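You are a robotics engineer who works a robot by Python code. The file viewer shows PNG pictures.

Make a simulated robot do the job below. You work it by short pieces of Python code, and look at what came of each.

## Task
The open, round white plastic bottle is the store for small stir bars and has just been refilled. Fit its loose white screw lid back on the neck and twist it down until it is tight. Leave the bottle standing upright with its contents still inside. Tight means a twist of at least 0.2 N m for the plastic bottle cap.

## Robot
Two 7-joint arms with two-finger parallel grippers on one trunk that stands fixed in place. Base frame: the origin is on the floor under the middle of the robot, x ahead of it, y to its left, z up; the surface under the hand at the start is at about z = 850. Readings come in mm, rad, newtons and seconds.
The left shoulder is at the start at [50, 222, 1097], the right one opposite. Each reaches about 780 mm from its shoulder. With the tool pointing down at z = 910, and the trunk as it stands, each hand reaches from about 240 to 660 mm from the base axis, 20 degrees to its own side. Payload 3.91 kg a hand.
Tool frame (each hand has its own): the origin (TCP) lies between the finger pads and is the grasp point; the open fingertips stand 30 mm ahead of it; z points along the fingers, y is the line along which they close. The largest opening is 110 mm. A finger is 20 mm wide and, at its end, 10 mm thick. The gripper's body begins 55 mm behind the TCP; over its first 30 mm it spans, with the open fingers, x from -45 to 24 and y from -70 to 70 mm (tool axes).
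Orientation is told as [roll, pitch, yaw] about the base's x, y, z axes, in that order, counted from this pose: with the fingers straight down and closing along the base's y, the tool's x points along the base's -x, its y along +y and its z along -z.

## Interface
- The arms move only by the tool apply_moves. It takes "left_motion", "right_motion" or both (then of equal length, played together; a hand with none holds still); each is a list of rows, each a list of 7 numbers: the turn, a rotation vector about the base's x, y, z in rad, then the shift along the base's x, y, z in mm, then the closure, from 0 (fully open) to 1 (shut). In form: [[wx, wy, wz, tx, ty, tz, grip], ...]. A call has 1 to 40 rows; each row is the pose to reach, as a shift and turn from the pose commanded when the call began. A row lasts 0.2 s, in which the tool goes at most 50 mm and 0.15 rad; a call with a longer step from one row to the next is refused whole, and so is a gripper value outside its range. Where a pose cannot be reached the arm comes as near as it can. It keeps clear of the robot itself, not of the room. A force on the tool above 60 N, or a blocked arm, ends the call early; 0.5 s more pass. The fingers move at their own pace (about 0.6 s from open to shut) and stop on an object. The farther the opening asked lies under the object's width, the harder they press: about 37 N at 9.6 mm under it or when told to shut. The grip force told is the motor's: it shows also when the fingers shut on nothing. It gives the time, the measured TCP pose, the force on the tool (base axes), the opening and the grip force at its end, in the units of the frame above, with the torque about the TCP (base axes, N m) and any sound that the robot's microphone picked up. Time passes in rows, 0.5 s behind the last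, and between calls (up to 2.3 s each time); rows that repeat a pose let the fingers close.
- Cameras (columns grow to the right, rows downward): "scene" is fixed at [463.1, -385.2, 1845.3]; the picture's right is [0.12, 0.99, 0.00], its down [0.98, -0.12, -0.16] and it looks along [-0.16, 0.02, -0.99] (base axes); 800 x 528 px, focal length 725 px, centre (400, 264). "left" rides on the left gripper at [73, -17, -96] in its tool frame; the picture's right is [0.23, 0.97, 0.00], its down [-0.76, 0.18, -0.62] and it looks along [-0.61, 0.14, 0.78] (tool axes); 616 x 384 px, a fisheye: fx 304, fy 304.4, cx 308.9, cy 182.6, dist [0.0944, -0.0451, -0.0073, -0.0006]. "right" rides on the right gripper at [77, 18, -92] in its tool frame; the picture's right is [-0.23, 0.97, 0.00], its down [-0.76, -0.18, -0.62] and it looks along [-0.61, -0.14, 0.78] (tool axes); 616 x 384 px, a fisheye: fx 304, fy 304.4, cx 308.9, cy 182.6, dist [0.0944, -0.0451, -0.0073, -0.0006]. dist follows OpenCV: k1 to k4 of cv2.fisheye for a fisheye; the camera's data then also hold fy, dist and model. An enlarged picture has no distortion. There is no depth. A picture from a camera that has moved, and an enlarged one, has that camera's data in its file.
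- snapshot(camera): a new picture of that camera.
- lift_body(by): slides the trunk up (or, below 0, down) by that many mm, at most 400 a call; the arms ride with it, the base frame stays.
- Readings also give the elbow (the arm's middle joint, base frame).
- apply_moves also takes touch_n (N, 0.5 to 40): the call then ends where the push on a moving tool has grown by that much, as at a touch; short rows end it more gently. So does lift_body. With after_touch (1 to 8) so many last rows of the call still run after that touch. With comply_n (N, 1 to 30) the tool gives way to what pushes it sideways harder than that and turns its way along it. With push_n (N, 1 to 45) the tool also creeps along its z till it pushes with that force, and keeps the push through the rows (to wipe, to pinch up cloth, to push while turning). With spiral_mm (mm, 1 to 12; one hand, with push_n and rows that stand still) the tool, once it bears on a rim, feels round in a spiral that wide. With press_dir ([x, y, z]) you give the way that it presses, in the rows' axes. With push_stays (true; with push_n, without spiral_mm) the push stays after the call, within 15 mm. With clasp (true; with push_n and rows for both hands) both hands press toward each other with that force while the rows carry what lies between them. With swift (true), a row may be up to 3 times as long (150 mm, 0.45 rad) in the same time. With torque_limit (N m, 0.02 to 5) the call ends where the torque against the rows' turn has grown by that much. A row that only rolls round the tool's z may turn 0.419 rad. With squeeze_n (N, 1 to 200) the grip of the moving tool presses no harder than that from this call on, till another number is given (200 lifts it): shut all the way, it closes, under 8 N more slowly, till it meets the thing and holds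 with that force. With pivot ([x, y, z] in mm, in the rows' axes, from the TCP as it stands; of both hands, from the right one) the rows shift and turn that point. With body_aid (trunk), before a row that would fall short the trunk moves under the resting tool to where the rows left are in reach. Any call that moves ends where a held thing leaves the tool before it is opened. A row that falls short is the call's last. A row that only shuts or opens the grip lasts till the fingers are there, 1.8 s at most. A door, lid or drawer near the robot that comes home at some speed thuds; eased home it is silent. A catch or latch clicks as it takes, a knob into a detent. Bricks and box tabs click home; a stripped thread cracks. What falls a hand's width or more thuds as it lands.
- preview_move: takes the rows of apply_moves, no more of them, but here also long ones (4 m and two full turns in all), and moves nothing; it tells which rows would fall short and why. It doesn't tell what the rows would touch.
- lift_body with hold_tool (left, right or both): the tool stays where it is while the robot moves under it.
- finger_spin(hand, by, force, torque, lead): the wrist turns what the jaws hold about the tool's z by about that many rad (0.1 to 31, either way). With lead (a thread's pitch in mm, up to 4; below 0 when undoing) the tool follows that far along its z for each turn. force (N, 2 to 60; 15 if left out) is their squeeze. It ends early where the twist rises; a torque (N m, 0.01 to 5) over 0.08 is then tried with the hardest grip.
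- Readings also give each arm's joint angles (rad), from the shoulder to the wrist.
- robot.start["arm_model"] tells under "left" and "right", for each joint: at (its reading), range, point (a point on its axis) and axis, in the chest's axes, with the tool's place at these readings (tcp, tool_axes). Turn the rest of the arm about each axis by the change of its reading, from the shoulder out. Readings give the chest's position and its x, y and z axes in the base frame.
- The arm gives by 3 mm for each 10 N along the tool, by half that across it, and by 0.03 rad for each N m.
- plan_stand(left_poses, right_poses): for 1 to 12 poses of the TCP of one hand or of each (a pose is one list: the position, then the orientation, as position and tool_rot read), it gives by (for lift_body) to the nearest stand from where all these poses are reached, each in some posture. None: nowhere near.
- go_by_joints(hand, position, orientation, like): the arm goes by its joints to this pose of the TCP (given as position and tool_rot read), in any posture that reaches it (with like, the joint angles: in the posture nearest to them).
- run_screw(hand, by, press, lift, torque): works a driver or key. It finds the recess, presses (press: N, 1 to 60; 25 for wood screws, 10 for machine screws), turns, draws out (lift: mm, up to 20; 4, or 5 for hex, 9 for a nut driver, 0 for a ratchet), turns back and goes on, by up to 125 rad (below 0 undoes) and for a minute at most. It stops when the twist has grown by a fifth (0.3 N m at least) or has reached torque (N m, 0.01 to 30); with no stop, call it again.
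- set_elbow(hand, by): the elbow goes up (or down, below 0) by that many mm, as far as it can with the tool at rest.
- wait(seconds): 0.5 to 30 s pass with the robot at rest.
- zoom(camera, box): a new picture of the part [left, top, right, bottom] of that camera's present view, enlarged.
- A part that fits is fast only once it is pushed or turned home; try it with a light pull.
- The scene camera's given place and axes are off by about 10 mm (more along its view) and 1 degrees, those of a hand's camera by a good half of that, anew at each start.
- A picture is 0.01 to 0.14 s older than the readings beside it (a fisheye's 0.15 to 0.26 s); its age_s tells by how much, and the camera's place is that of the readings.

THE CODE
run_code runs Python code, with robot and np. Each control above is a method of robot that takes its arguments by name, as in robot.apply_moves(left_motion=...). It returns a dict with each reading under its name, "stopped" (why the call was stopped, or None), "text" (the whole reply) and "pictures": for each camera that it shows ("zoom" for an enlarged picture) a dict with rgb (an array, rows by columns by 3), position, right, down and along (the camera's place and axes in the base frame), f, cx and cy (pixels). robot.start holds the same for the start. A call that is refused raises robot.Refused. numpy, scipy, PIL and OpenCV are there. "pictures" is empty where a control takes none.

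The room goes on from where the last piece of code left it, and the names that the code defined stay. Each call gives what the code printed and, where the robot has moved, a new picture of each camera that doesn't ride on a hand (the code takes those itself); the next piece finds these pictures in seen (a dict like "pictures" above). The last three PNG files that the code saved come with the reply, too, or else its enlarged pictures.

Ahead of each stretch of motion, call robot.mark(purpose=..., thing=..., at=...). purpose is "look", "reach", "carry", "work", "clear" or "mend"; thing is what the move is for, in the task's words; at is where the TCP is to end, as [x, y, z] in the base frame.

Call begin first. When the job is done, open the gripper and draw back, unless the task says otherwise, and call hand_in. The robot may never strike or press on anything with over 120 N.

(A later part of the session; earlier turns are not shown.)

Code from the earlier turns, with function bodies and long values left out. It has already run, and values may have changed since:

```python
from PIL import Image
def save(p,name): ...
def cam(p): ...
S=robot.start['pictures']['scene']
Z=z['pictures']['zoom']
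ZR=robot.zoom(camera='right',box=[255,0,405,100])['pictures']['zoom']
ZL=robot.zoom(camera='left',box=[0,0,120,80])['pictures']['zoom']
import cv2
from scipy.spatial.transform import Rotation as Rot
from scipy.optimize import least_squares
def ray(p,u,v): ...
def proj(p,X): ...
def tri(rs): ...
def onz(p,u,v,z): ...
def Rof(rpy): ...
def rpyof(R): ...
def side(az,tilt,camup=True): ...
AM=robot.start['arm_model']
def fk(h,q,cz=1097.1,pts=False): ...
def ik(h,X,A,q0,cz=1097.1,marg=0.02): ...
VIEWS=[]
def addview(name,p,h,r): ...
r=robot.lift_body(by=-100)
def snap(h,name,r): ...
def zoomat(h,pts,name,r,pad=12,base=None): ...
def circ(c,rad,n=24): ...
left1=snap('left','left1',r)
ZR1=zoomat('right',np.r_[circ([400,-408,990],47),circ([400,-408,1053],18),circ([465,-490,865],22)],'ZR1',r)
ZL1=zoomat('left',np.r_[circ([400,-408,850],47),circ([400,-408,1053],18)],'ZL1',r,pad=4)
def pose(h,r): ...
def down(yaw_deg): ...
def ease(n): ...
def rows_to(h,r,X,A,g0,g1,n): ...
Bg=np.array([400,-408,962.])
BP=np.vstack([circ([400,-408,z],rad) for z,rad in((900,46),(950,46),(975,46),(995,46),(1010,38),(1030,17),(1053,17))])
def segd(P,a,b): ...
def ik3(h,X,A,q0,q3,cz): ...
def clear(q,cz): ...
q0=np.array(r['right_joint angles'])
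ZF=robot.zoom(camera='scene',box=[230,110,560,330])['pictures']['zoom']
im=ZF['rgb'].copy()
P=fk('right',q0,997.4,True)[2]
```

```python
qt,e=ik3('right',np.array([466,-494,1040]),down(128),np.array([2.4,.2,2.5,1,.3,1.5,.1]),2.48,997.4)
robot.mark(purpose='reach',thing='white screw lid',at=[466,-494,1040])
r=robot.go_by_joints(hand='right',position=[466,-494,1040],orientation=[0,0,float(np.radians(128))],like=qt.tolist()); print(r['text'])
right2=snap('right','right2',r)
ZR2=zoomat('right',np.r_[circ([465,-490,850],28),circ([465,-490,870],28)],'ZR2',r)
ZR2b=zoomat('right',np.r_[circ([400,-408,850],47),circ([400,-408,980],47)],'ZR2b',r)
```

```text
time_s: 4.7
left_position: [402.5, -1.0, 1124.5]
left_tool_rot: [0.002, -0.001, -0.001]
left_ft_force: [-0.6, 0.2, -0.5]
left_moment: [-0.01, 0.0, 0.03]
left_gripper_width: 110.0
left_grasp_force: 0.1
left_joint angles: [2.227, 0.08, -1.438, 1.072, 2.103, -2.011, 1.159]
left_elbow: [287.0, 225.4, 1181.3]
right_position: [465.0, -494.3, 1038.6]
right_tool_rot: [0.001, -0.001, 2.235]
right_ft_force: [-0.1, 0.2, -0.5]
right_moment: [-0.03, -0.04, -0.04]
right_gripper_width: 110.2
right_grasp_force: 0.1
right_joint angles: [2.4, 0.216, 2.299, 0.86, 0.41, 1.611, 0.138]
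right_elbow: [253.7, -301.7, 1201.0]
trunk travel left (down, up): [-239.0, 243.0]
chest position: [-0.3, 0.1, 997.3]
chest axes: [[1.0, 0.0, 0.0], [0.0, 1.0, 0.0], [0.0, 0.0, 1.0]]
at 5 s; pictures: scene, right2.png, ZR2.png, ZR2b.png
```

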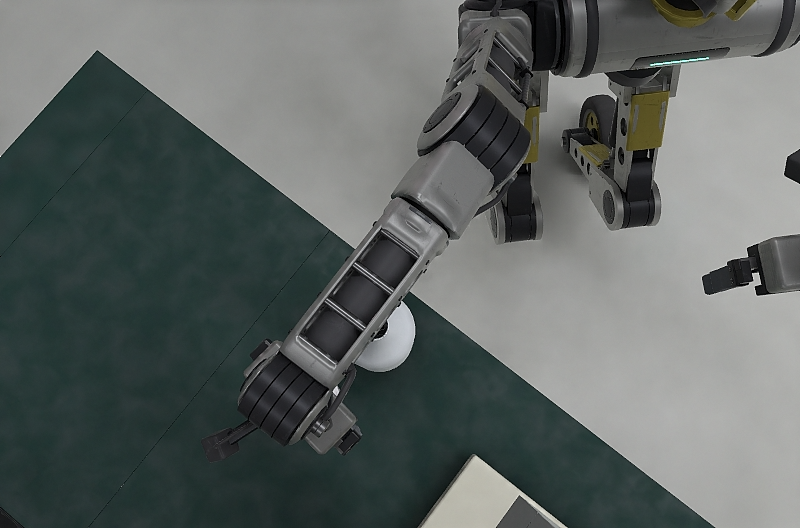

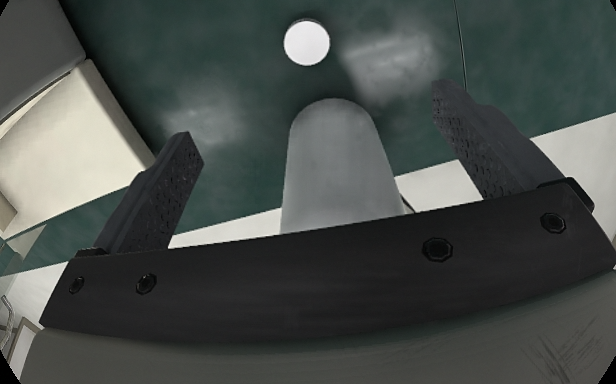

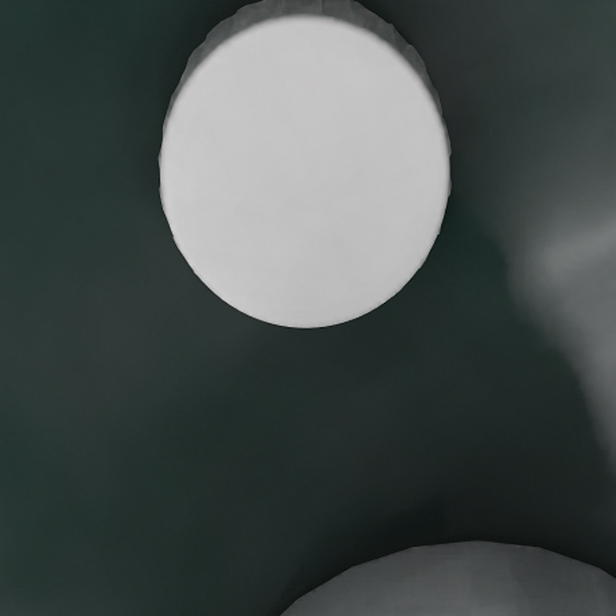

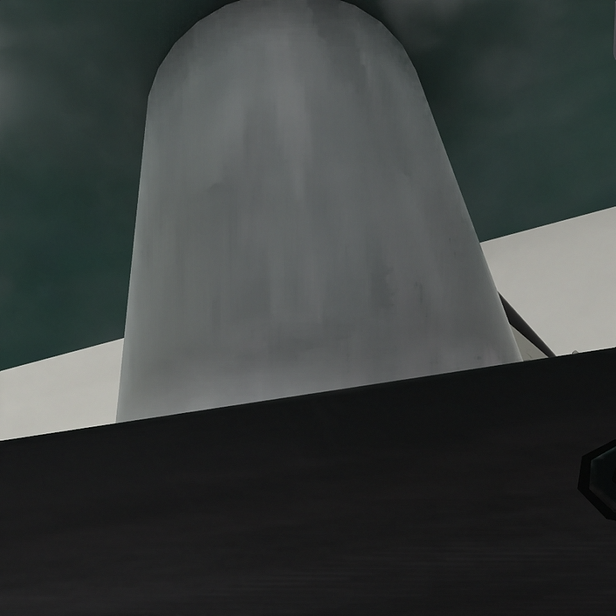

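```python
from scipy.ndimage import map_coordinates, gaussian_filter
def gray(p): return gaussian_filter(p['rgb'].astype(float).mean(2),0.8)
def ell_edges(p,c,a,b,ang=0,w=6,sign=-1,rng_=(0,360),n=60):
    g=gray(p); out=[]; ca,sa=np.cos(np.radians(ang)),np.sin(np.radians(ang)); M=np.array([[ca,-sa],[sa,ca]])
    for t in np.radians(np.linspace(*rng_,n,endpoint=False)):
        q=np.array(c)+M@[a*np.cos(t),b*np.sin(t)]; d=M@[np.cos(t)/a,np.sin(t)/b]; d/=np.linalg.norm(d)
        s=np.arange(-w,w+.01,.25); v=map_coordinates(g,[q[1]+s*d[1],q[0]+s*d[0]],order=3,mode='nearest')
        gr=np.gradient(v)*sign; i=gr.argmax()
        if 0<i<len(s)-1 and gr[i]>0.6: out.append(q+s[i]*d)
    return np.array(out)
def line_edges(p,a,b,w=5,n=15):
    g=gray(p); a=np.array(a,float);b=np.array(b,float); d=np.array([-(b-a)[1],(b-a)[0]]);d/=np.linalg.norm(d); out=[]
    for t in np.linspace(0,1,n):
        q=a+(b-a)*t; s=np.arange(-w,w+.01,.25); v=map_coordinates(g,[q[1]+s*d[1],q[0]+s*d[0]],order=3,mode='nearest')
        i=np.abs(np.gradient(v)).argmax()
        if 0<i<len(s)-1: out.append(q+s[i]*d)
    return np.array(out)
OBS=[]
def ob(p,h,kind,pts): OBS.append(dict(p=p,h=h,kind=kind,pts=np.array(pts,float)))
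ob(Z,'scene','lid',ell_edges(Z,(252,415),48,49,w=3))
ob(ZR,'right','lid',ell_edges(ZR,(151,437),42,42,w=4))
ob(ZR1,'right','lid',ell_edges(ZR1,(112.5,417),54,51,w=5))
ob(ZR2,'right','lid',ell_edges(ZR2,(305,171),143,156,w=8))
ob(Z,'scene','neck',ell_edges(Z,(414,184.5),48,48.5,w=2.5))
ob(ZR,'right','neck',ell_edges(ZR,(332,368),56,59,ang=20,w=3))
ob(ZR1,'right','neck',ell_edges(ZR1,(364,398),86,77,ang=-35,w=4))
ob(ZL,'left','neck',[(1,409),(10,400),(90,465),(82,475),(22,443),(50,465),(45,414),(75,440)])
ob(ZR2b,'right','cyl',np.r_[line_edges(ZR2b,(147,110),(125,330)),line_edges(ZR2b,(420,80),(476,230))])
ob(ZR1,'right','cyl',np.r_[line_edges(ZR1,(160,130),(141,280)),line_edges(ZR1,(410,45),(500,155))])
ob(ZL,'left','cyl',np.r_[line_edges(ZL,(140,353),(330,391)),line_edges(ZL,(340,514),(395,509),n=6),line_edges(ZL,(245,522),(280,519),n=5)])
ob(ZL1,'left','cyl',np.r_[line_edges(ZL1,(5,334),(210,373)),line_edges(ZL1,(50,550),(160,540),n=8),line_edges(ZL1,(245,532),(310,526),n=6)])
ob(S,'scene','edge',np.r_[line_edges(S,(110,59),(210,137)),line_edges(S,(430,308),(700,518))])
ob(ZR,'right','edge',line_edges(ZR,(365,8),(610,213)))
ob(ZR1,'right','edge',line_edges(ZR1,(553,5),(612,54),n=6))
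ob(ZR2b,'right','edge',np.r_[line_edges(ZR2b,(5,370),(115,340),n=8),line_edges(ZR2b,(490,240),(610,208),n=8)])
ob(ZL,'left','edge',line_edges(ZL,(70,17),(570,593),w=4))
def camfix(p,e):
    C=np.stack([p['right'],p['down'],p['along']],1)
    return np.array(p['position'])+C@e[:3], C@Rot.from_rotvec(e[3:]).as_matrix()
def fixed(p,e):
    o,C=camfix(p,e); q=dict(p); q.update(position=o,right=C[:,0],down=C[:,1],along=C[:,2]); return q
def rays(p,pts,e):
    o,C=camfix(p,e)
    if p.get('model')=='fisheye':
        K=np.array([[p['f'],0,p['cx']],[0,p['fy'],p['cy']],[0,0,1.]]); xy=cv2.fisheye.undistortPoints(pts[None].astype(float),K,np.array(p['dist']))[0]
    else: xy=(pts-[p['cx'],p['cy']])/p['f']
    d=np.c_[xy,np.ones(len(xy))]@C.T; return o,d/np.linalg.norm(d,axis=1)[:,None]
HI={'scene':0,'left':6,'right':12}
def res1(o_,v):
    o,d=rays(o_['p'],o_['pts'],v[HI[o_['h']]:HI[o_['h']]+6]); k=o_['kind']
    if k in('lid','neck'):
        c=v[18:22] if k=='lid' else v[22:26]
        t=(c[2]-o[2])/d[:,2]; X=o+d*t[:,None]; return np.linalg.norm(X[:,:2]-c[:2],axis=1)-c[3]
    if k=='cyl':
        dd=d[:,:2]/np.linalg.norm(d[:,:2],axis=1)[:,None]; w=v[22:24]-o[:2]; return np.abs(dd[:,0]*w[1]-dd[:,1]*w[0])-v[26]
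    if k=='edge':
        a=np.array([400,v[27],v[29]]); u=np.array([np.cos(v[28]),np.sin(v[28]),0]); n=np.cross(d,u); n/=np.linalg.norm(n,axis=1)[:,None]; return n@(a-o)
pri=np.r_[8,8,14,[.015]*3,[4]*3,[.008]*3,[4]*3,[.008]*3]
def solve(v0):
    def f(v): return np.concatenate([res1(o,v)/0.3*np.sqrt(5/len(o['pts'])) for o in OBS]+[v[:18]/pri])
    s=least_squares(f,v0,loss='soft_l1',x_scale='jac'); sd=np.sqrt(np.diag(np.linalg.inv(s.jac.T@s.jac))); v=s.x
    for n,a,b in(('scene',0,6),('left',6,12),('right',12,18),('lid',18,22),('neck',22,26),('Rb,edge',26,30)): print(n,v[a:b],sd[a:b])
    print([(o['h'][0]+o['kind'],len(o['pts']),round(float(res1(o,v).mean()),2),round(float(res1(o,v).std()),2)) for o in OBS]); return v
V=solve(np.r_[np.zeros(18),465,-490,865,19,400,-408,1053,16,45,-304,.785,850])
```

```text
scene [-12.409   8.355   1.061   0.01    0.005   0.009] [1.815 2.033 6.169 0.002 0.002 0.006]
left [-2.609 -1.678 -4.906 -0.001 -0.009  0.001] [2.93  3.531 4.943 0.001 0.006 0.005]
right [-1.489 12.356 11.546  0.002  0.004 -0.   ] [0.849 3.51  4.433 0.001 0.004 0.004]
lid [ 468.875 -494.839  868.626   19.292] [0.376 0.331 5.956 0.12 ]
neck [ 402.166 -415.106 1059.701   15.889] [0.364 0.262 5.602 0.108]
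Rb,edge [  45.292 -309.561    0.778  851.584] [0.202 0.982 0.006 5.86 ]
[('slid', 59, 0.14, 0.32), ('rlid', 60, 0.01, 0.47), ('rlid', 60, -0.03, 0.55), ('rlid', 60, -0.07, 0.15), ('sneck', 60, -0.04, 0.05), ('rneck', 60, 0.04, 0.45), ('rneck', 57, -0.06, 0.16), ('lneck', 8, 0.1, 0.32), ('rcyl', 30, 0.08, 0.16), ('rcyl', 30, 0.01, 0.57), ('lcyl', 26, -0.03, 0.27), ('lcyl', 29, -0.07, 0.33), ('sedge', 30, -0.01, 0.11), ('redge', 15, -0.03, 0.02), ('redge', 6, 0.01, 0.02), ('redge', 16, 0.02, 0.04), ('ledge', 14, -0.03, 0.6)]
at 5 s; pictures: none, as the robot has not moved
```

```python
P,R=pose('right',r)
print(R.T@(np.array(right2['position'])-P), R.T@np.array(right2['along']))
tips=np.array([[x,y,z] for y in(-55,55) for x in(-10,0,10) for z in (30,0)])
ims=[]
for sgn,box in((-1,[130,110,230,210]),(1,[400,60,500,160])):
    zz=robot.zoom(camera='right',box=box)['pictures']['zoom']; globals()['TIP%d'%(sgn+1)]=zz
    im=np.clip(zz['rgb'].astype(float)*2.5,0,255).astype(np.uint8).copy()
    for e,col in((np.zeros(6),(255,0,0)),(V[12:18],(255,255,0))):
        for u in proj(fixed(zz,e),P+tips@R.T): 
            if abs(u).max()<2000: cv2.circle(im,(int(u[0]),int(u[1])),3,col,-1)
    ims.append(im)
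Image.fromarray(np.hstack(ims)).save('tips.png')
```

```text
[ 77.028  16.274 -93.661] [-0.608 -0.14   0.781]
at 5 s; pictures: tips.png
```

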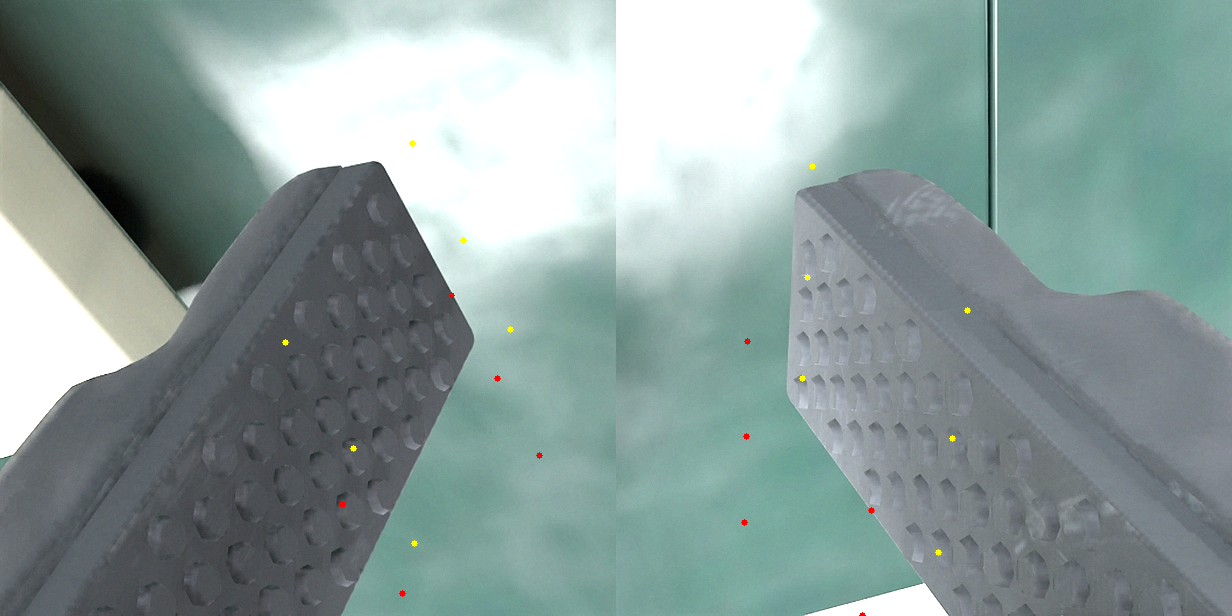

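```python
left2=snap('left','left2',r)
print(left0['position'],left1['position'],left2['position'])
for vw in VIEWS:
    if vw['h']!='scene': print(vw['name'],vw['R'].T@(np.array(vw['p']['position'])-vw['P']), vw['R'].T@np.array(vw['p']['along']),vw['R'].T@np.array(vw['p']['right']))
ims=[]
for sgn,box in((-1,[140,85,240,185]),(1,[380,130,480,230])):
    zz=robot.zoom(camera='left',box=box)['pictures']['zoom']; globals()['LTIP%d'%(sgn+1)]=zz
    ims.append(np.clip(zz['rgb'].astype(float)*2.2,0,255).astype(np.uint8))
Image.fromarray(np.hstack(ims)).save('tips.png')
```

```text
[ 330.2  -17.8 1318.7] [ 331.2  -18.8 1221. ] [ 330.2  -18.6 1218.3]
ZR [ 77.254  19.362 -92.242] [-0.608 -0.143  0.781] [-0.23   0.973  0.   ]
ZL [ 74.121 -16.534 -95.707] [-0.607  0.139  0.782] [0.227 0.974 0.004]
left0 [ 74.121 -16.534 -95.707] [-0.607  0.139  0.782] [0.227 0.974 0.004]
right0 [ 77.254  19.362 -92.242] [-0.608 -0.143  0.781] [-0.23   0.973  0.   ]
right1 [ 75.46  19.96 -91.42] [-0.607 -0.143  0.782] [-0.23   0.973 -0.001]
left1 [ 72.087 -16.38  -96.105] [-0.606  0.142  0.783] [0.228 0.974 0.001]
ZR1 [ 75.46  19.96 -91.42] [-0.607 -0.143  0.782] [-0.23   0.973 -0.001]
ZL1 [ 72.087 -16.38  -96.105] [-0.606  0.142  0.783] [0.228 0.974 0.001]
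right2 [ 77.028  16.274 -93.661] [-0.608 -0.14   0.781] [-0.227  0.974 -0.002]
ZR2 [ 77.028  16.274 -93.661] [-0.608 -0.14   0.781] [-0.227  0.974 -0.002]
ZR2b [ 77.028  16.274 -93.661] [-0.608 -0.14   0.781] [-0.227  0.974 -0.002]
left2 [ 72.189 -17.485 -93.907] [-0.605  0.14   0.784] [0.227 0.974 0.002]
at 5 s; pictures: left2.png, tips.png
```

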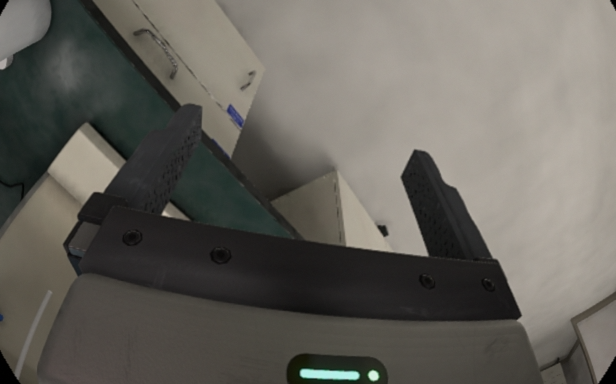

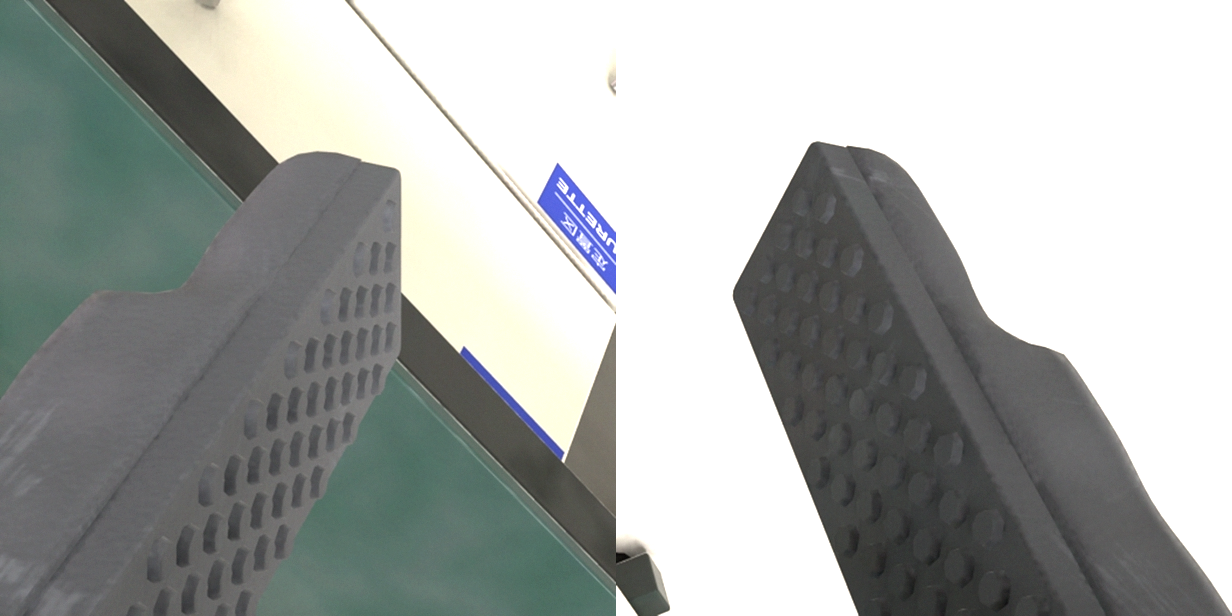

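```python
def orth(M):
    U,_,W=np.linalg.svd(M); return U@W
MOUNT={'left':(np.array([73.,-17,-95.6]),orth(np.array([[.2275,.9738,.002],[-.761,.179,-.623],[-.607,.141,.782]]).T)),
       'right':(np.array([76.8,18.3,-92.2]),orth(np.array([[-.229,.9735,0],[-.761,-.178,-.624],[-.6075,-.142,.7815]]).T))}
STOPS={}
def stop(name,h,P,R,p,cmd=None):
    C=orth(np.stack([p['right'],p['down'],p['along']],1)); R2=C@MOUNT[h][1].T; P2=np.array(p['position'])-R2@MOUNT[h][0]
    Ps=[P,P2]+([np.array(cmd,float)] if cmd is not None else [])
    STOPS[name]=dict(h=h,P=np.mean(Ps,0),R=orth(R+R2)); print(name,P,P2,STOPS[name]['P'])
VW={v['name']:v for v in VIEWS}
for n,vn,cmd in(('r0','right0',None),('r1','right1',None),('r2','right2',[466,-494,1040]),('l0','left0',None),('l1','left1',None)):
    v=VW[vn]; stop(n,v['h'],v['P'],v['R'],v['p'],cmd)
for o in OBS:
    for pic,s in((Z,None),(S,None),(ZR,'r0'),(ZR1,'r1'),(ZR2,'r2'),(ZR2b,'r2'),(ZL,'l0'),(ZL1,'l1')):
        if o['p'] is pic: o['stop']=s
def ob(p,h,kind,pts,stop=None,**k): OBS.append(dict(p=p,h=h,kind=kind,pts=np.array(pts,float),stop=stop,**k))
ob(TIP0,'right','tip',[(380,159),(477,340)],y=-55); ob(TIP2,'right','tip',[(180,189),(170,394)],y=55)
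ob(LTIP0,'left','tip',[(401,169),(401,352)],y=-55); ob(LTIP2,'left','tip',[(197,139),(116,294)],y=55)
def camdirs(p,pts):
    if p.get('model')=='fisheye':
        K=np.array([[p['f'],0,p['cx']],[0,p['fy'],p['cy']],[0,0,1.]]); xy=cv2.fisheye.undistortPoints(pts[None].astype(float),K,np.array(p['dist']))[0]
    else: xy=(pts-[p['cx'],p['cy']])/p['f']
    d=np.c_[xy,np.ones(len(xy))]; return d/np.linalg.norm(d,axis=1)[:,None]
def campose(h,st,D):
    e=D[h]
    if h=='scene': return camfix(S,e)
    o=MOUNT[h][0]+e[:3]; C=MOUNT[h][1]@Rot.from_rotvec(e[3:]).as_matrix()
    if st is None: return o,C
    s=D.get(st,np.zeros(6)); R=Rot.from_rotvec(s[3:]).as_matrix()@STOPS[st]['R']; return STOPS[st]['P']+s[:3]+R@o,R@C
def fixp(p,h,st):
    o,C=campose(h,st,D); q=dict(p); q.update(position=o,right=C[:,0],down=C[:,1],along=C[:,2]); return q
def res2(o_,D):
    if 'd' not in o_: o_['d']=camdirs(o_['p'],o_['pts'])
    o,C=campose(o_['h'],o_['stop'],D); d=o_['d']@C.T; k=o_['kind']
    bxy=D[o_.get('b','neck')][:2]
    if k in('lid','neck','lidbase','held'):
        c={'lid':D['lid'],'neck':np.r_[bxy,D['neck'][2:]],'lidbase':np.r_[D['lid'][:2],D['edge'][2],D['lid'][3]+.5],'held':np.r_[D.get('held',np.zeros(3)),D['lid'][3]]}[k]
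        t=(c[2]-o[2])/d[:,2]; X=o+d*t[:,None]; return np.linalg.norm(X[:,:2]-c[:2],axis=1)-c[3]
    if k=='cyl':
        dd=d[:,:2]/np.linalg.norm(d[:,:2],axis=1)[:,None]; w=bxy-o[:2]; return np.abs(dd[:,0]*w[1]-dd[:,1]*w[0])-D['Rb'][0]
    if k=='edge':
        e=D['edge']; a=np.array([400,e[0],e[2]]); u=np.array([np.cos(e[1]),np.sin(e[1]),0]); n=np.cross(d,u); n/=np.linalg.norm(n,axis=1)[:,None]; return n@(a-o)
    if k=='tip':
        t=D['tip']; y=o_['y']+np.sign(o_['y'])*t[2]; X=np.array([[t[0],y,t[1]],[-t[0],y,t[1]]]); return np.cross(X-o,d).ravel()
D=dict(scene=np.zeros(6),left=np.zeros(6),right=np.zeros(6),lid=V[18:22],neck=V[22:26],Rb=V[26:27],edge=V[27:30],tip=np.array([10.,30,0]))
PRI=dict(scene=(0,np.r_[10,10,15,[.017]*3]),left=(0,np.r_[[7]*3,[.01]*3]),right=(0,np.r_[[7]*3,[.01]*3]),tip=(np.array([10,30,0]),np.array([.7,1,.4])))
def solve2(show=True):
    global D
    for s in STOPS: D.setdefault(s,np.zeros(6)); PRI[s]=(0,np.r_[[.55]*3,[.0012]*3])
    keys=list(D); ix=np.cumsum([0]+[len(D[k]) for k in keys])
    un=lambda v:{k:v[ix[i]:ix[i+1]] for i,k in enumerate(keys)}
    def f(v):
        E=un(v); rs=[res2(o,E) for o in OBS]
        return np.concatenate([x/0.3*np.sqrt(5/len(x)) for x in rs]+[(E[k]-m)/s for k,(m,s) in PRI.items()])
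    s=least_squares(f,np.concatenate([D[k] for k in keys]),x_scale='jac'); D=un(s.x); SD=un(np.sqrt(np.diag(np.linalg.inv(s.jac.T@s.jac))))
    for k in keys: print(k,D[k],'+-',SD[k][:4])
    print([(str(o['stop'])+o['kind'],round(float(res2(o,D).mean()),2),round(float(res2(o,D).std()),2)) for o in OBS])
solve2()
```

```text
r0 [ 367.9 -441.  1293.3] [ 367.484 -440.07  1293.4  ] [ 367.692 -440.535 1293.35 ]
r1 [ 366.8 -441.4 1194.4] [ 368.13  -439.786 1193.622] [ 367.465 -440.593 1194.011]
r2 [ 465.  -494.3 1038.6] [ 466.482 -493.306 1040.092] [ 465.827 -493.869 1039.564]
l0 [ 404.4   -1.  1223.1] [ 403.298   -0.78  1223.179] [ 403.849   -0.89  1223.139]
l1 [ 403.4   -2.3 1125. ] [ 404.192   -1.56  1125.437] [ 403.796   -1.93  1125.219]
scene [-11.867   6.077  -3.319   0.009   0.004   0.008] +- [1.632 1.669 2.455 0.002]
left [ 5.473 -0.753 -7.993  0.002 -0.003  0.002] +- [0.534 0.541 1.265 0.002]
right [-16.094  -4.17    1.251   0.005   0.002  -0.004] +- [0.439 0.339 1.193 0.001]
lid [ 468.52  -496.036  864.715   19.483] +- [0.465 0.462 1.607 0.089]
neck [ 401.029 -415.474 1059.447   15.95 ] +- [0.408 0.362 1.358 0.075]
Rb [45.802] +- [0.108]
edge [-307.952    0.779  847.128] +- [0.73  0.002 1.483]
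tip [ 9.69  30.139  0.381] +- [0.138 0.979 0.312]
r0 [ 0.127  0.386 -0.014  0.001 -0.    -0.   ] +- [0.413 0.409 0.469 0.001]
r1 [-0.015  0.076  0.301 -0.001  0.     0.   ] +- [0.396 0.389 0.454 0.001]
r2 [ 0.166 -0.207 -0.172 -0.001  0.    -0.001] +- [0.483 0.481 0.519 0.001]
l0 [-0.371 -0.278 -0.117 -0.    -0.     0.   ] +- [0.46  0.519 0.53  0.001]
l1 [ 0.078  0.061 -0.     0.     0.     0.   ] +- [0.47  0.519 0.55  0.001]
[('Nonelid', 0.13, 0.33), ('r0lid', -0.05, 0.26), ('r1lid', -0.03, 0.29), ('r2lid', -0.04, 0.14), ('Noneneck', -0.0, 0.05), ('r0neck', -0.04, 0.04), ('r1neck', -0.09, 0.1), ('l0neck', 0.13, 0.26), ('r2cyl', 0.01, 0.04), ('r1cyl', 0.0, 0.17), ('l0cyl', 0.02, 0.11), ('l1cyl', -0.02, 0.07), ('Noneedge', -0.02, 0.11), ('r0edge', 0.02, 0.04), ('r1edge', -0.03, 0.02), ('r2edge', 0.02, 0.1), ('l0edge', 0.02, 0.6), ('Nonetip', 0.11, 0.12), ('Nonetip', -0.11, 0.12), ('Nonetip', -0.01, 0.04), ('Nonetip', 0.04, 0.07)]
at 5 s; pictures: none, as the robot has not moved
```

```python
BP=np.vstack([circ([401,-415.5,z],rad) for z,rad in((900,46),(950,46),(975,46),(1000,46),(1015,38),(1035,17),(1060,16))])
q=np.array(r['right_joint angles'])
for zt in (940,882):
  for q3 in(2.5,2.3,2.1,1.9):
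    qq,e=ik3('right',np.array([468.5,-496,zt]),down(129),q,q3,997.4); print(zt,q3,clear(qq,997.4))
CMD={'right':(np.array([466,-494,1040.]),down(128)),'left':(np.array([403.6,-1.3,1123.8]),down(0))}
def rows_c(h,X,A,g0,g1,n):
    P,R=CMD[h]; w=Rot.from_matrix(A@R.T).as_rotvec(); t=np.array(X)-P
    return [[*map(float,w*s),*map(float,t*s),float(g0+(g1-g0)*s)] for s in ease(n)]
def commit(h,rows):
    P,R=CMD[h]; l=np.array(rows[-1]); CMD[h]=(P+l[3:6],Rot.from_rotvec(l[:3]).as_matrix()@R)
rows=rows_c('right',[468.5,-496,945],down(129),0,0.45,7)
robot.mark(purpose='reach',thing='white screw lid',at=[468.5,-496,882])
r=robot.apply_moves(right_motion=rows); commit('right',rows); print(r['text'])
print(clear(np.array(r['right_joint angles']),r['chest position'][2]))
right3=snap('right','right3',r); stop('r3','right',*pose('right',r),right3,CMD['right'][0])
ZR3=zoomat('right',np.r_[circ([468.5,-496,847],22),circ([468.5,-496,866],22)],'ZR3',r,base=fixp(right3,'right','r3'))
```

```text
940 2.5 (np.float64(93.26687557626721), array([ 254.686, -313.152, 1195.006]))
940 2.3 (np.float64(89.2509224519581), array([ 275.779, -287.312, 1181.838]))
940 2.1 (np.float64(83.56057349714054), array([ 295.52 , -266.957, 1161.612]))
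940 1.9 (np.float64(75.86147857974414), array([ 312.793, -252.894, 1136.186]))
882 2.5 (np.float64(48.8334834293223), array([ 271.378, -312.648, 1176.409]))
882 2.3 (np.float64(43.09754612355437), array([ 293.164, -283.952, 1159.596]))
882 2.1 (np.float64(36.2740578278813), array([ 312.222, -261.522, 1135.088]))
882 1.9 (np.float64(28.198765749544748), array([ 327.611, -246.144, 1105.271]))
time_s: 6.7
left_position: [402.6, -1.0, 1124.4]
left_tool_rot: [0.002, -0.001, 0.001]
left_ft_force: [0.5, -0.3, 0.0]
left_moment: [0.0, -0.01, -0.01]
left_gripper_width: 110.0
left_grasp_force: 0.0
left_joint angles: [2.225, 0.082, -1.438, 1.073, 2.103, -2.011, 1.159]
left_elbow: [285.6, 227.0, 1179.6]
right_position: [469.7, -495.4, 943.9]
right_tool_rot: [0.002, -0.003, 2.251]
right_ft_force: [-0.2, 0.7, -0.8]
right_moment: [-0.01, 0.01, -0.03]
right_gripper_width: 60.2
right_grasp_force: 0.0
right_joint angles: [2.255, 0.134, 2.208, 1.103, 0.62, 1.382, -0.016]
right_elbow: [285.5, -278.8, 1174.1]
right joints allow a turn about the tool's z of: [3.142, -3.142]
trunk travel left (down, up): [-239.0, 243.0]
chest position: [-0.3, 0.1, 997.8]
chest axes: [[1.0, 0.0, 0.0], [0.0, 1.0, 0.0], [0.0, 0.0, 1.0]]
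(np.float64(90.76561885500361), array([ 284.928, -278.04 , 1173.673]))
r3 [ 469.7 -495.4  943.9] [ 470.206 -495.09   945.587] [ 469.469 -495.497  944.829]
at 7 s; pictures: scene, right3.png, ZR3.png
```

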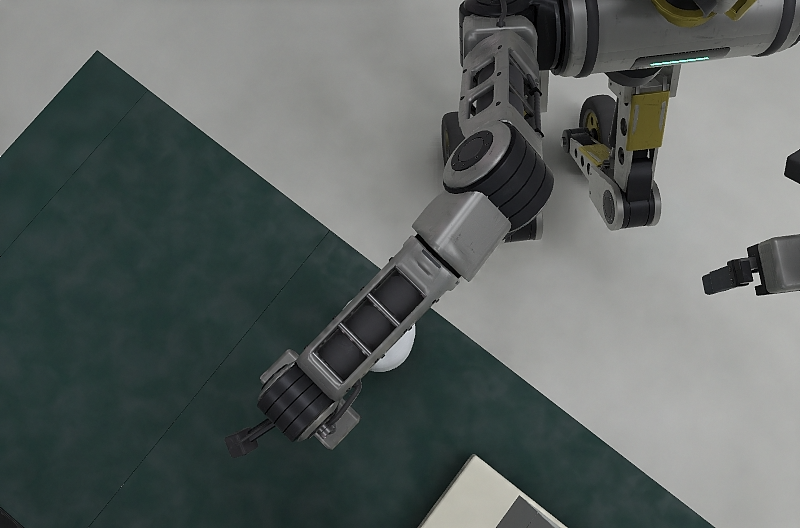

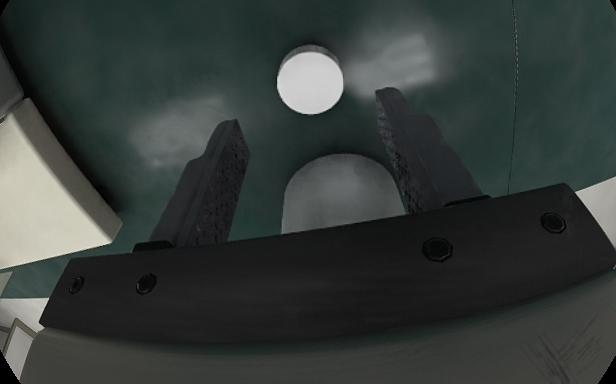

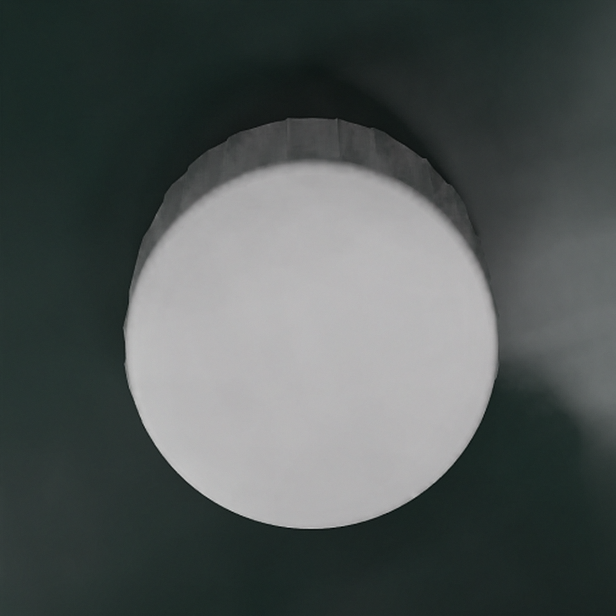

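```python
ob(ZR3,'right','lid',ell_edges(ZR3,(311.5,344),186,185,w=8),'r3')
solve2()
def zcl(p,u,v):
    o,d=ray(p,u,v); t=((D['neck'][:2]-o[:2])@d[:2])/(d[:2]@d[:2]); X=o+d*t; return round(X[2],1),round(np.linalg.norm(X[:2]-D['neck'][:2]),1)
pz=fixp(ZL,'left','l0'); print([zcl(pz,*u) for u in((330,391),(140,353),(100,348),(75,352),(240,523),(220,521),(170,503),(122,476))])
Bg=np.r_[D['neck'][:2],962.]
for az in(-77,-79,-81,-83):
  for tilt in (2,):
    AL=side(np.radians(az),np.radians(tilt),False)
    rows=rows_c('left',Bg-130*AL[:,2],AL,0,0,24)
    for b in (80,50,36,32,30,28,26,24,22,20): rows.append(rows_c('left',Bg-b*AL[:,2],AL,0,0,1)[-1])
    print(az,tilt,robot.preview_move(left_motion=rows)['text'][:700])
```

```text
scene [-11.88    6.051  -3.287   0.009   0.004   0.008] +- [1.629 1.667 2.381 0.002]
left [ 5.503 -0.756 -8.042  0.002 -0.003  0.002] +- [0.524 0.525 1.254 0.002]
right [-16.062  -4.167   1.198   0.005   0.002  -0.004] +- [0.428 0.338 1.181 0.001]
lid [ 468.459 -496.003  864.811   19.474] +- [0.368 0.386 1.409 0.085]
neck [ 400.982 -415.455 1059.517   15.949] +- [0.359 0.329 1.299 0.074]
Rb [45.799] +- [0.099]
edge [-307.889    0.779  847.225] +- [0.692 0.002 1.359]
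tip [ 9.694 30.14   0.402] +- [0.138 0.979 0.305]
r0 [ 0.119  0.391 -0.023  0.001 -0.    -0.   ] +- [0.41  0.405 0.466 0.001]
r1 [-0.022  0.083  0.297 -0.001  0.     0.   ] +- [0.39  0.382 0.438 0.001]
r2 [ 0.108 -0.153 -0.165 -0.001  0.    -0.001] +- [0.394 0.394 0.513 0.001]
l0 [-0.372 -0.279 -0.119 -0.    -0.     0.   ] +- [0.46  0.517 0.529 0.001]
l1 [0.077 0.061 0.    0.    0.    0.   ] +- [0.47  0.518 0.55  0.001]
r3 [ 0.076 -0.064  0.009 -0.    -0.     0.   ] +- [0.4   0.414 0.514 0.001]
[('Nonelid', 0.14, 0.33), ('r0lid', -0.05, 0.26), ('r1lid', -0.03, 0.29), ('r2lid', -0.04, 0.14), ('Noneneck', -0.0, 0.05), ('r0neck', -0.04, 0.04), ('r1neck', -0.09, 0.11), ('l0neck', 0.13, 0.26), ('r2cyl', 0.01, 0.04), ('r1cyl', 0.0, 0.18), ('l0cyl', 0.02, 0.11), ('l1cyl', -0.02, 0.07), ('Noneedge', -0.02, 0.11), ('r0edge', 0.02, 0.04), ('r1edge', -0.03, 0.02), ('r2edge', 0.02, 0.1), ('l0edge', 0.02, 0.6), ('Nonetip', 0.11, 0.12), ('Nonetip', -0.12, 0.12), ('Nonetip', -0.01, 0.04), ('Nonetip', 0.04, 0.07), ('r3lid', -0.02, 0.14)]
[(np.float64(859.4), np.float64(45.6)), (np.float64(989.3), np.float64(46.2)), (np.float64(1007.8), np.float64(44.9)), (np.float64(1020.3), np.float64(40.9)), (np.float64(1002.2), np.float64(45.7)), (np.float64(1013.1), np.float64(43.3)), (np.float64(1031.1), np.float64(31.2)), (np.float64(1042.1), np.float64(16.5))]
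-77 2 left hand would fall short: row 31, 32, 33, 34 (row 31: joint 2 at its end (1 is at the shoulder); short by 4.0 mm and 0.0 rad; no clear posture reaches the last pose from here; with body_aid the robot looks for a place from which the rows are in reach)
-79 2 left hand would fall short: row 31, 32, 33, 34 (row 31: joint 2 at its end (1 is at the shoulder); short by 4.0 mm and 0.0 rad; no clear posture reaches the last pose from here; with body_aid the robot looks for a place from which the rows are in reach)
-81 2 left hand would fall short: row 31, 32, 33, 34 (row 31: joint 2 at its end (1 is at the shoulder); short by 4.0 mm and 0.0 rad; no clear posture reaches the last pose from here; with body_aid the robot looks for a place from which the rows are in reach)
-83 2 left hand would fall short: row 31, 32, 33, 34 (row 31: joint 2 at its end (1 is at the shoulder); short by 4.0 mm and 0.0 rad; no clear posture reaches the last pose from here; with body_aid the robot looks for a place from which the rows are in reach)
at 7 s; pictures: scene
```

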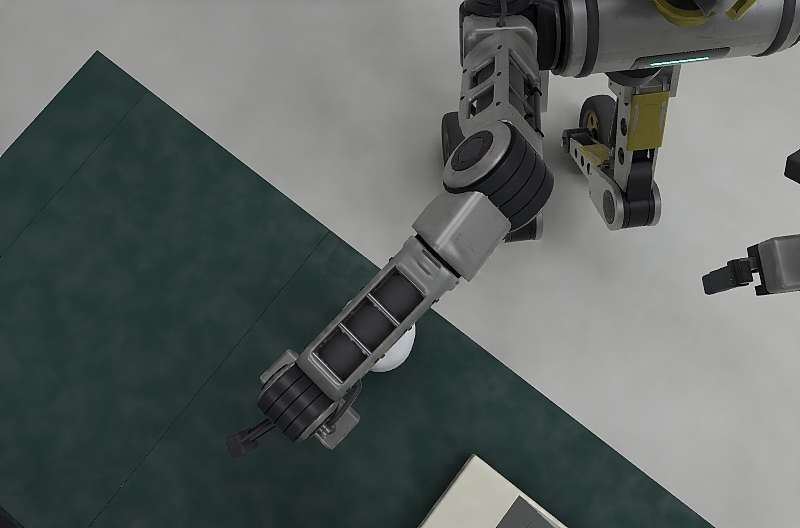

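```python
AL=side(np.radians(-79),np.radians(2),False)
X=Bg-130*AL[:,2]
rows=rows_c('left',X,AL,0,0,22)
robot.mark(purpose='reach',thing='white plastic bottle',at=X.tolist())
r=robot.apply_moves(left_motion=rows); commit('left',rows); print(r['text'],X)
left3=snap('left','left3',r); stop('l3','left',*pose('left',r),left3,CMD['left'][0])
ZL3=zoomat('left',np.r_[circ([401,-415.5,847],47),circ([401,-415.5,1010],47),circ([401,-415.5,1090],18)],'ZL3',r,base=fixp(left3,'left','l3'))
ZL3n=zoomat('left',np.r_[circ([401,-415.5,1030],25),circ([401,-415.5,1080],25)],'ZL3n',r,base=fixp(left3,'left','l3'))
```

```text
time_s: 11.4
left_position: [375.4, -287.4, 964.3]
left_tool_rot: [0.03, -1.539, -1.407]
left_ft_force: [1.0, -0.3, -0.1]
left_moment: [0.03, 0.03, -0.01]
left_gripper_width: 110.0
left_grasp_force: 0.0
left_joint angles: [1.415, -0.052, -1.506, 1.609, 0.229, -0.297, 1.182]
left_elbow: [343.1, 186.1, 949.9]
right_position: [469.7, -495.5, 944.1]
right_tool_rot: [0.002, -0.003, 2.251]
right_ft_force: [0.4, 0.3, 0.1]
right_moment: [0.0, 0.01, 0.03]
right_gripper_width: 60.2
right_grasp_force: 0.0
right_joint angles: [2.257, 0.136, 2.206, 1.101, 0.62, 1.386, -0.014]
right_elbow: [284.6, -279.2, 1172.6]
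left joints allow a turn about the tool's z of: [3.491, -2.618]
trunk travel left (down, up): [-239.0, 243.0]
chest position: [-0.3, 0.1, 996.9]
chest axes: [[1.0, 0.0, -0.0001], [0.0, 1.0, 0.0], [0.0001, 0.0, 1.0]] [ 376.192 -287.922  966.537]
l3 [ 375.4 -287.4  964.3] [ 375.231 -288.602  965.825] [ 375.608 -287.975  965.554]
at 11 s; pictures: scene, left3.png, ZL3.png, ZL3n.png
```

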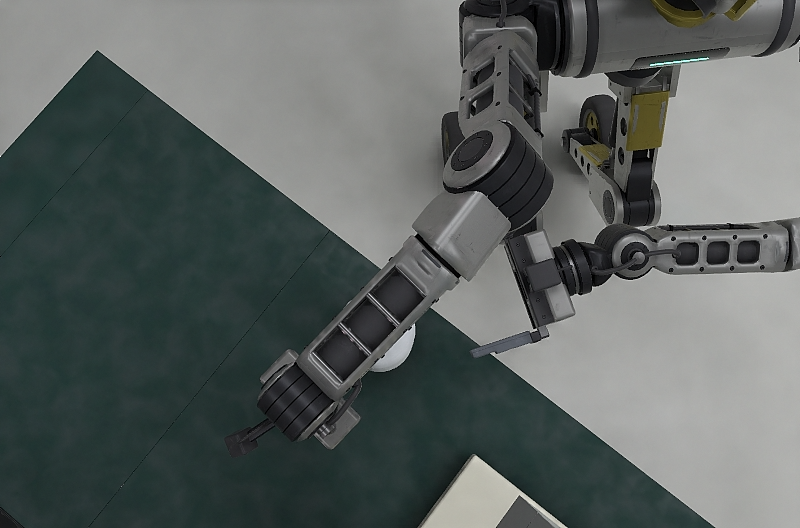

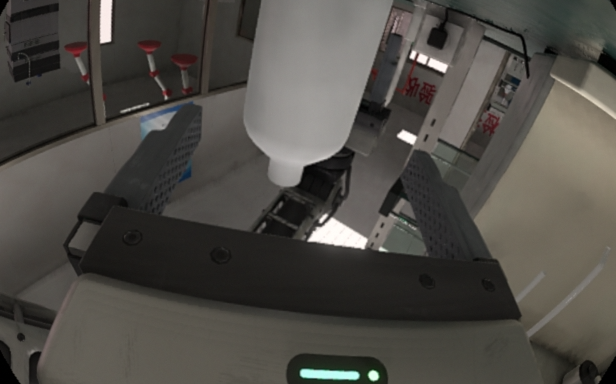

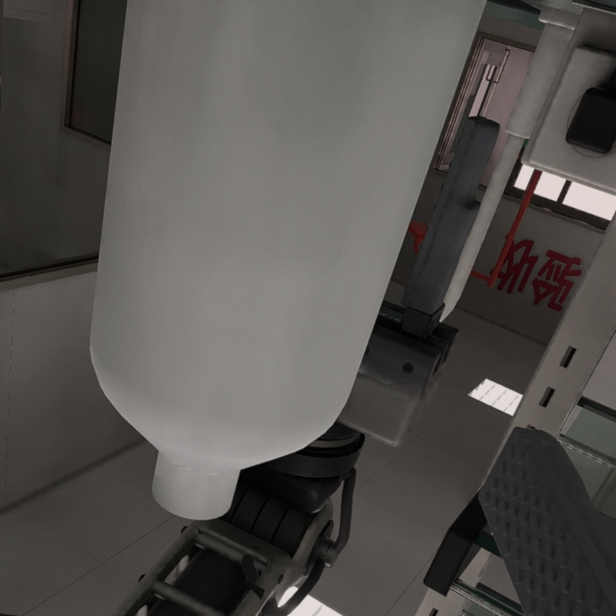

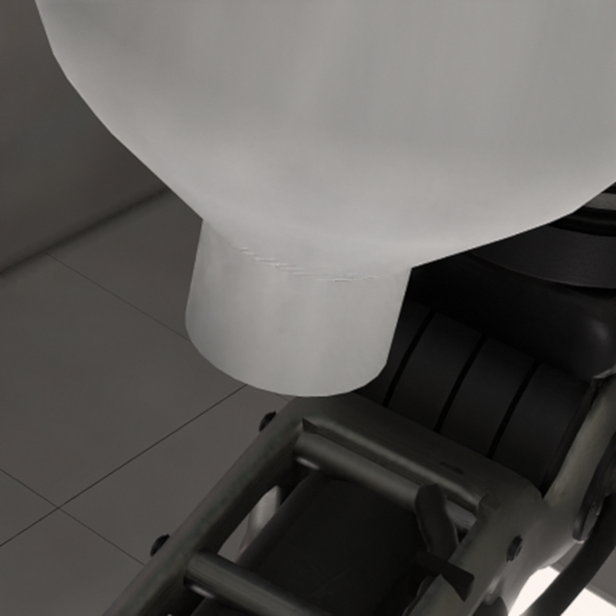

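```python
ob(ZL3,'left','cyl',np.r_[line_edges(ZL3,(124,10),(93,320)),line_edges(ZL3,(468,60),(365,355))],'l3')
ob(ZL3n,'left','neck',[(190,340),(215,368),(250,387),(300,396),(340,394),(372,381)],'l3')
solve2()
Bg=np.r_[D['neck'][:2],962.]
Pn=STOPS['l3']['P']+D['l3'][:3]; print('bottle in left tool',AL.T@(Bg-Pn))
```

```text
scene [-12.076   5.265  -5.244   0.009   0.004   0.007] +- [1.6   1.538 2.239 0.002]
left [ 5.944 -1.235 -9.604  0.002 -0.     0.002] +- [0.476 0.496 0.797 0.002]
right [-15.796  -4.153   0.024   0.005   0.002  -0.005] +- [0.402 0.333 0.839 0.001]
lid [ 468.271 -496.12   865.203   19.519] +- [0.343 0.376 1.003 0.083]
neck [ 400.587 -415.521 1060.41    15.959] +- [0.302 0.317 0.725 0.073]
Rb [45.84] +- [0.094]
edge [-307.323    0.78   847.764] +- [0.646 0.002 0.92 ]
tip [ 9.747 29.552  0.706] +- [0.135 0.773 0.271]
r0 [ 0.035  0.262 -0.012  0.    -0.    -0.   ] +- [0.399 0.398 0.465 0.001]
r1 [-0.131 -0.066  0.228 -0.001  0.     0.   ] +- [0.371 0.372 0.428 0.001]
r2 [-0.151 -0.117 -0.219 -0.001  0.    -0.001] +- [0.369 0.39  0.51  0.001]
l0 [-0.56  -0.399 -0.008 -0.001 -0.    -0.   ] +- [0.452 0.515 0.518 0.001]
l1 [-0.111  0.023  0.    -0.     0.    -0.   ] +- [0.461 0.517 0.55  0.001]
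r3 [-0.107 -0.121 -0.047 -0.     0.     0.   ] +- [0.383 0.402 0.511 0.001]
l3 [ 1.013  0.456  0.054 -0.     0.001  0.001] +- [0.36  0.456 0.479 0.001]
[('Nonelid', 0.12, 0.33), ('r0lid', -0.07, 0.26), ('r1lid', -0.04, 0.29), ('r2lid', -0.03, 0.14), ('Noneneck', 0.01, 0.05), ('r0neck', -0.04, 0.04), ('r1neck', -0.09, 0.09), ('l0neck', 0.11, 0.28), ('r2cyl', 0.05, 0.05), ('r1cyl', 0.01, 0.18), ('l0cyl', 0.01, 0.11), ('l1cyl', -0.02, 0.07), ('Noneedge', -0.02, 0.11), ('r0edge', 0.01, 0.04), ('r1edge', -0.03, 0.02), ('r2edge', 0.02, 0.11), ('l0edge', 0.03, 0.6), ('Nonetip', 0.08, 0.12), ('Nonetip', -0.09, 0.1), ('Nonetip', -0.01, 0.05), ('Nonetip', -0.04, 0.13), ('r3lid', 0.01, 0.14), ('l3cyl', -0.05, 0.08), ('l3neck', 0.01, 0.22)]
bottle in left tool [ -0.939  -0.898 130.27 ]
at 11 s; pictures: none, as the robot has not moved
```

```python
X=CMD['left'][0]+(Bg-29*AL[:,2]-Pn)
rows=rows_c('left',X,AL,0,0,8)
robot.mark(purpose='reach',thing='white plastic bottle',at=X.tolist())
r=robot.apply_moves(left_motion=rows); commit('left',rows); print(r['text'],X)
left4=snap('left','left4',r); stop('l4','left',*pose('left',r),left4)
print('bottle in left tool',STOPS['l4']['R'].T@(Bg-STOPS['l4']['P']))
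Z4=robot.zoom(camera='scene',box=[320,260,500,400])['pictures']['zoom']; save(Z4,'z4.png')
```

```text
time_s: 13.6
left_position: [395.8, -385.9, 962.5]
left_tool_rot: [-0.002, -1.538, -1.374]
left_ft_force: [0.9, 0.4, 0.2]
left_moment: [0.02, 0.02, 0.01]
left_gripper_width: 110.0
left_grasp_force: 0.0
left_joint angles: [1.487, -0.408, -1.576, 1.077, 0.117, -0.112, 1.375]
left_elbow: [313.9, 87.0, 975.1]
right_position: [469.7, -495.6, 944.1]
right_tool_rot: [0.002, -0.003, 2.251]
right_ft_force: [0.0, -0.1, -0.2]
right_moment: [-0.03, 0.01, 0.04]
right_gripper_width: 60.2
right_grasp_force: 0.0
right_joint angles: [2.257, 0.136, 2.206, 1.101, 0.62, 1.386, -0.014]
right_elbow: [284.6, -279.2, 1172.6]
left joints allow a turn about the tool's z of: [0.0, 0.0]
trunk travel left (down, up): [-239.0, 243.0]
chest position: [-0.2, 0.1, 997.0]
chest axes: [[1.0, 0.0, -0.0001], [0.0, 1.0, 0.0], [0.0001, 0.0, 1.0]] [ 394.628 -387.474  963.941]
l4 [ 395.8 -385.9  962.5] [ 394.856 -386.546  963.254] [ 395.328 -386.223  962.877]
bottle in left tool [-0.111 -0.516 29.775]
at 14 s; pictures: scene, left4.png, z4.png
```

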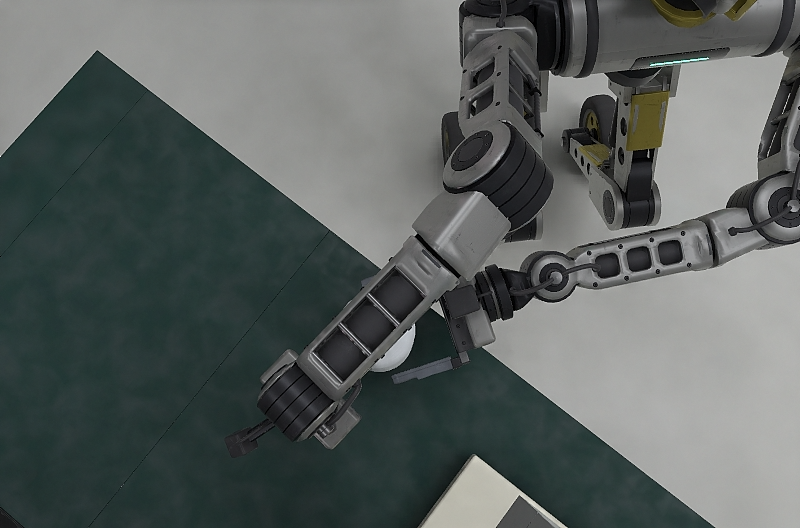

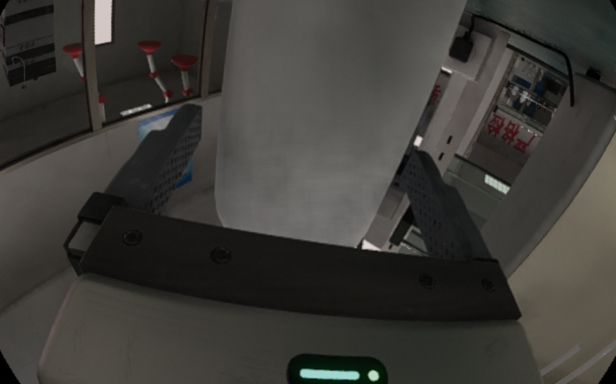

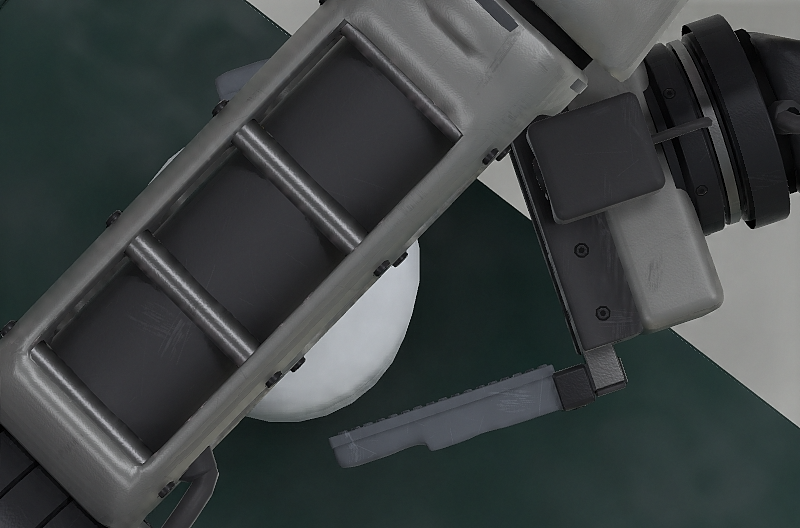

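```python
robot.mark(purpose='reach',thing='white plastic bottle',at=CMD['left'][0].tolist())
r=robot.apply_moves(left_motion=[[0,0,0,0,0,0,1]],squeeze_n=16); print(r['text'])
left5=snap('left','left5',r)
Z5=robot.zoom(camera='scene',box=[320,260,500,400])['pictures']['zoom']; save(Z5,'z5.png')
```

```text
time_s: 15.2
left_position: [395.9, -385.7, 962.6]
left_tool_rot: [-0.002, -1.538, -1.374]
left_ft_force: [0.6, -0.4, -0.5]
left_mean force: [0.06, -0.1, -0.02]
left_moment: [-0.01, -0.03, -0.02]
left_gripper_width: 90.1
left_grasp_force: 14.2
left_joint angles: [1.487, -0.408, -1.576, 1.077, 0.119, -0.112, 1.374]
left_elbow: [315.3, 85.0, 976.5]
right_position: [469.6, -495.5, 944.1]
right_tool_rot: [0.002, -0.003, 2.251]
right_ft_force: [0.2, -0.3, 0.6]
right_mean force: [0.21, 0.08, -0.01]
right_moment: [0.0, -0.01, 0.03]
right_gripper_width: 60.2
right_grasp_force: 0.1
right_joint angles: [2.257, 0.136, 2.206, 1.101, 0.62, 1.386, -0.014]
right_elbow: [284.6, -279.2, 1172.6]
left joints allow a turn about the tool's z of: [0.0, 0.0]
trunk travel left (down, up): [-239.0, 243.0]
chest position: [-0.3, 0.1, 997.0]
chest axes: [[1.0, 0.0, 0.0], [0.0, 1.0, 0.0], [0.0, 0.0, 1.0]]
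at 15 s; pictures: scene, left5.png, z5.png
```

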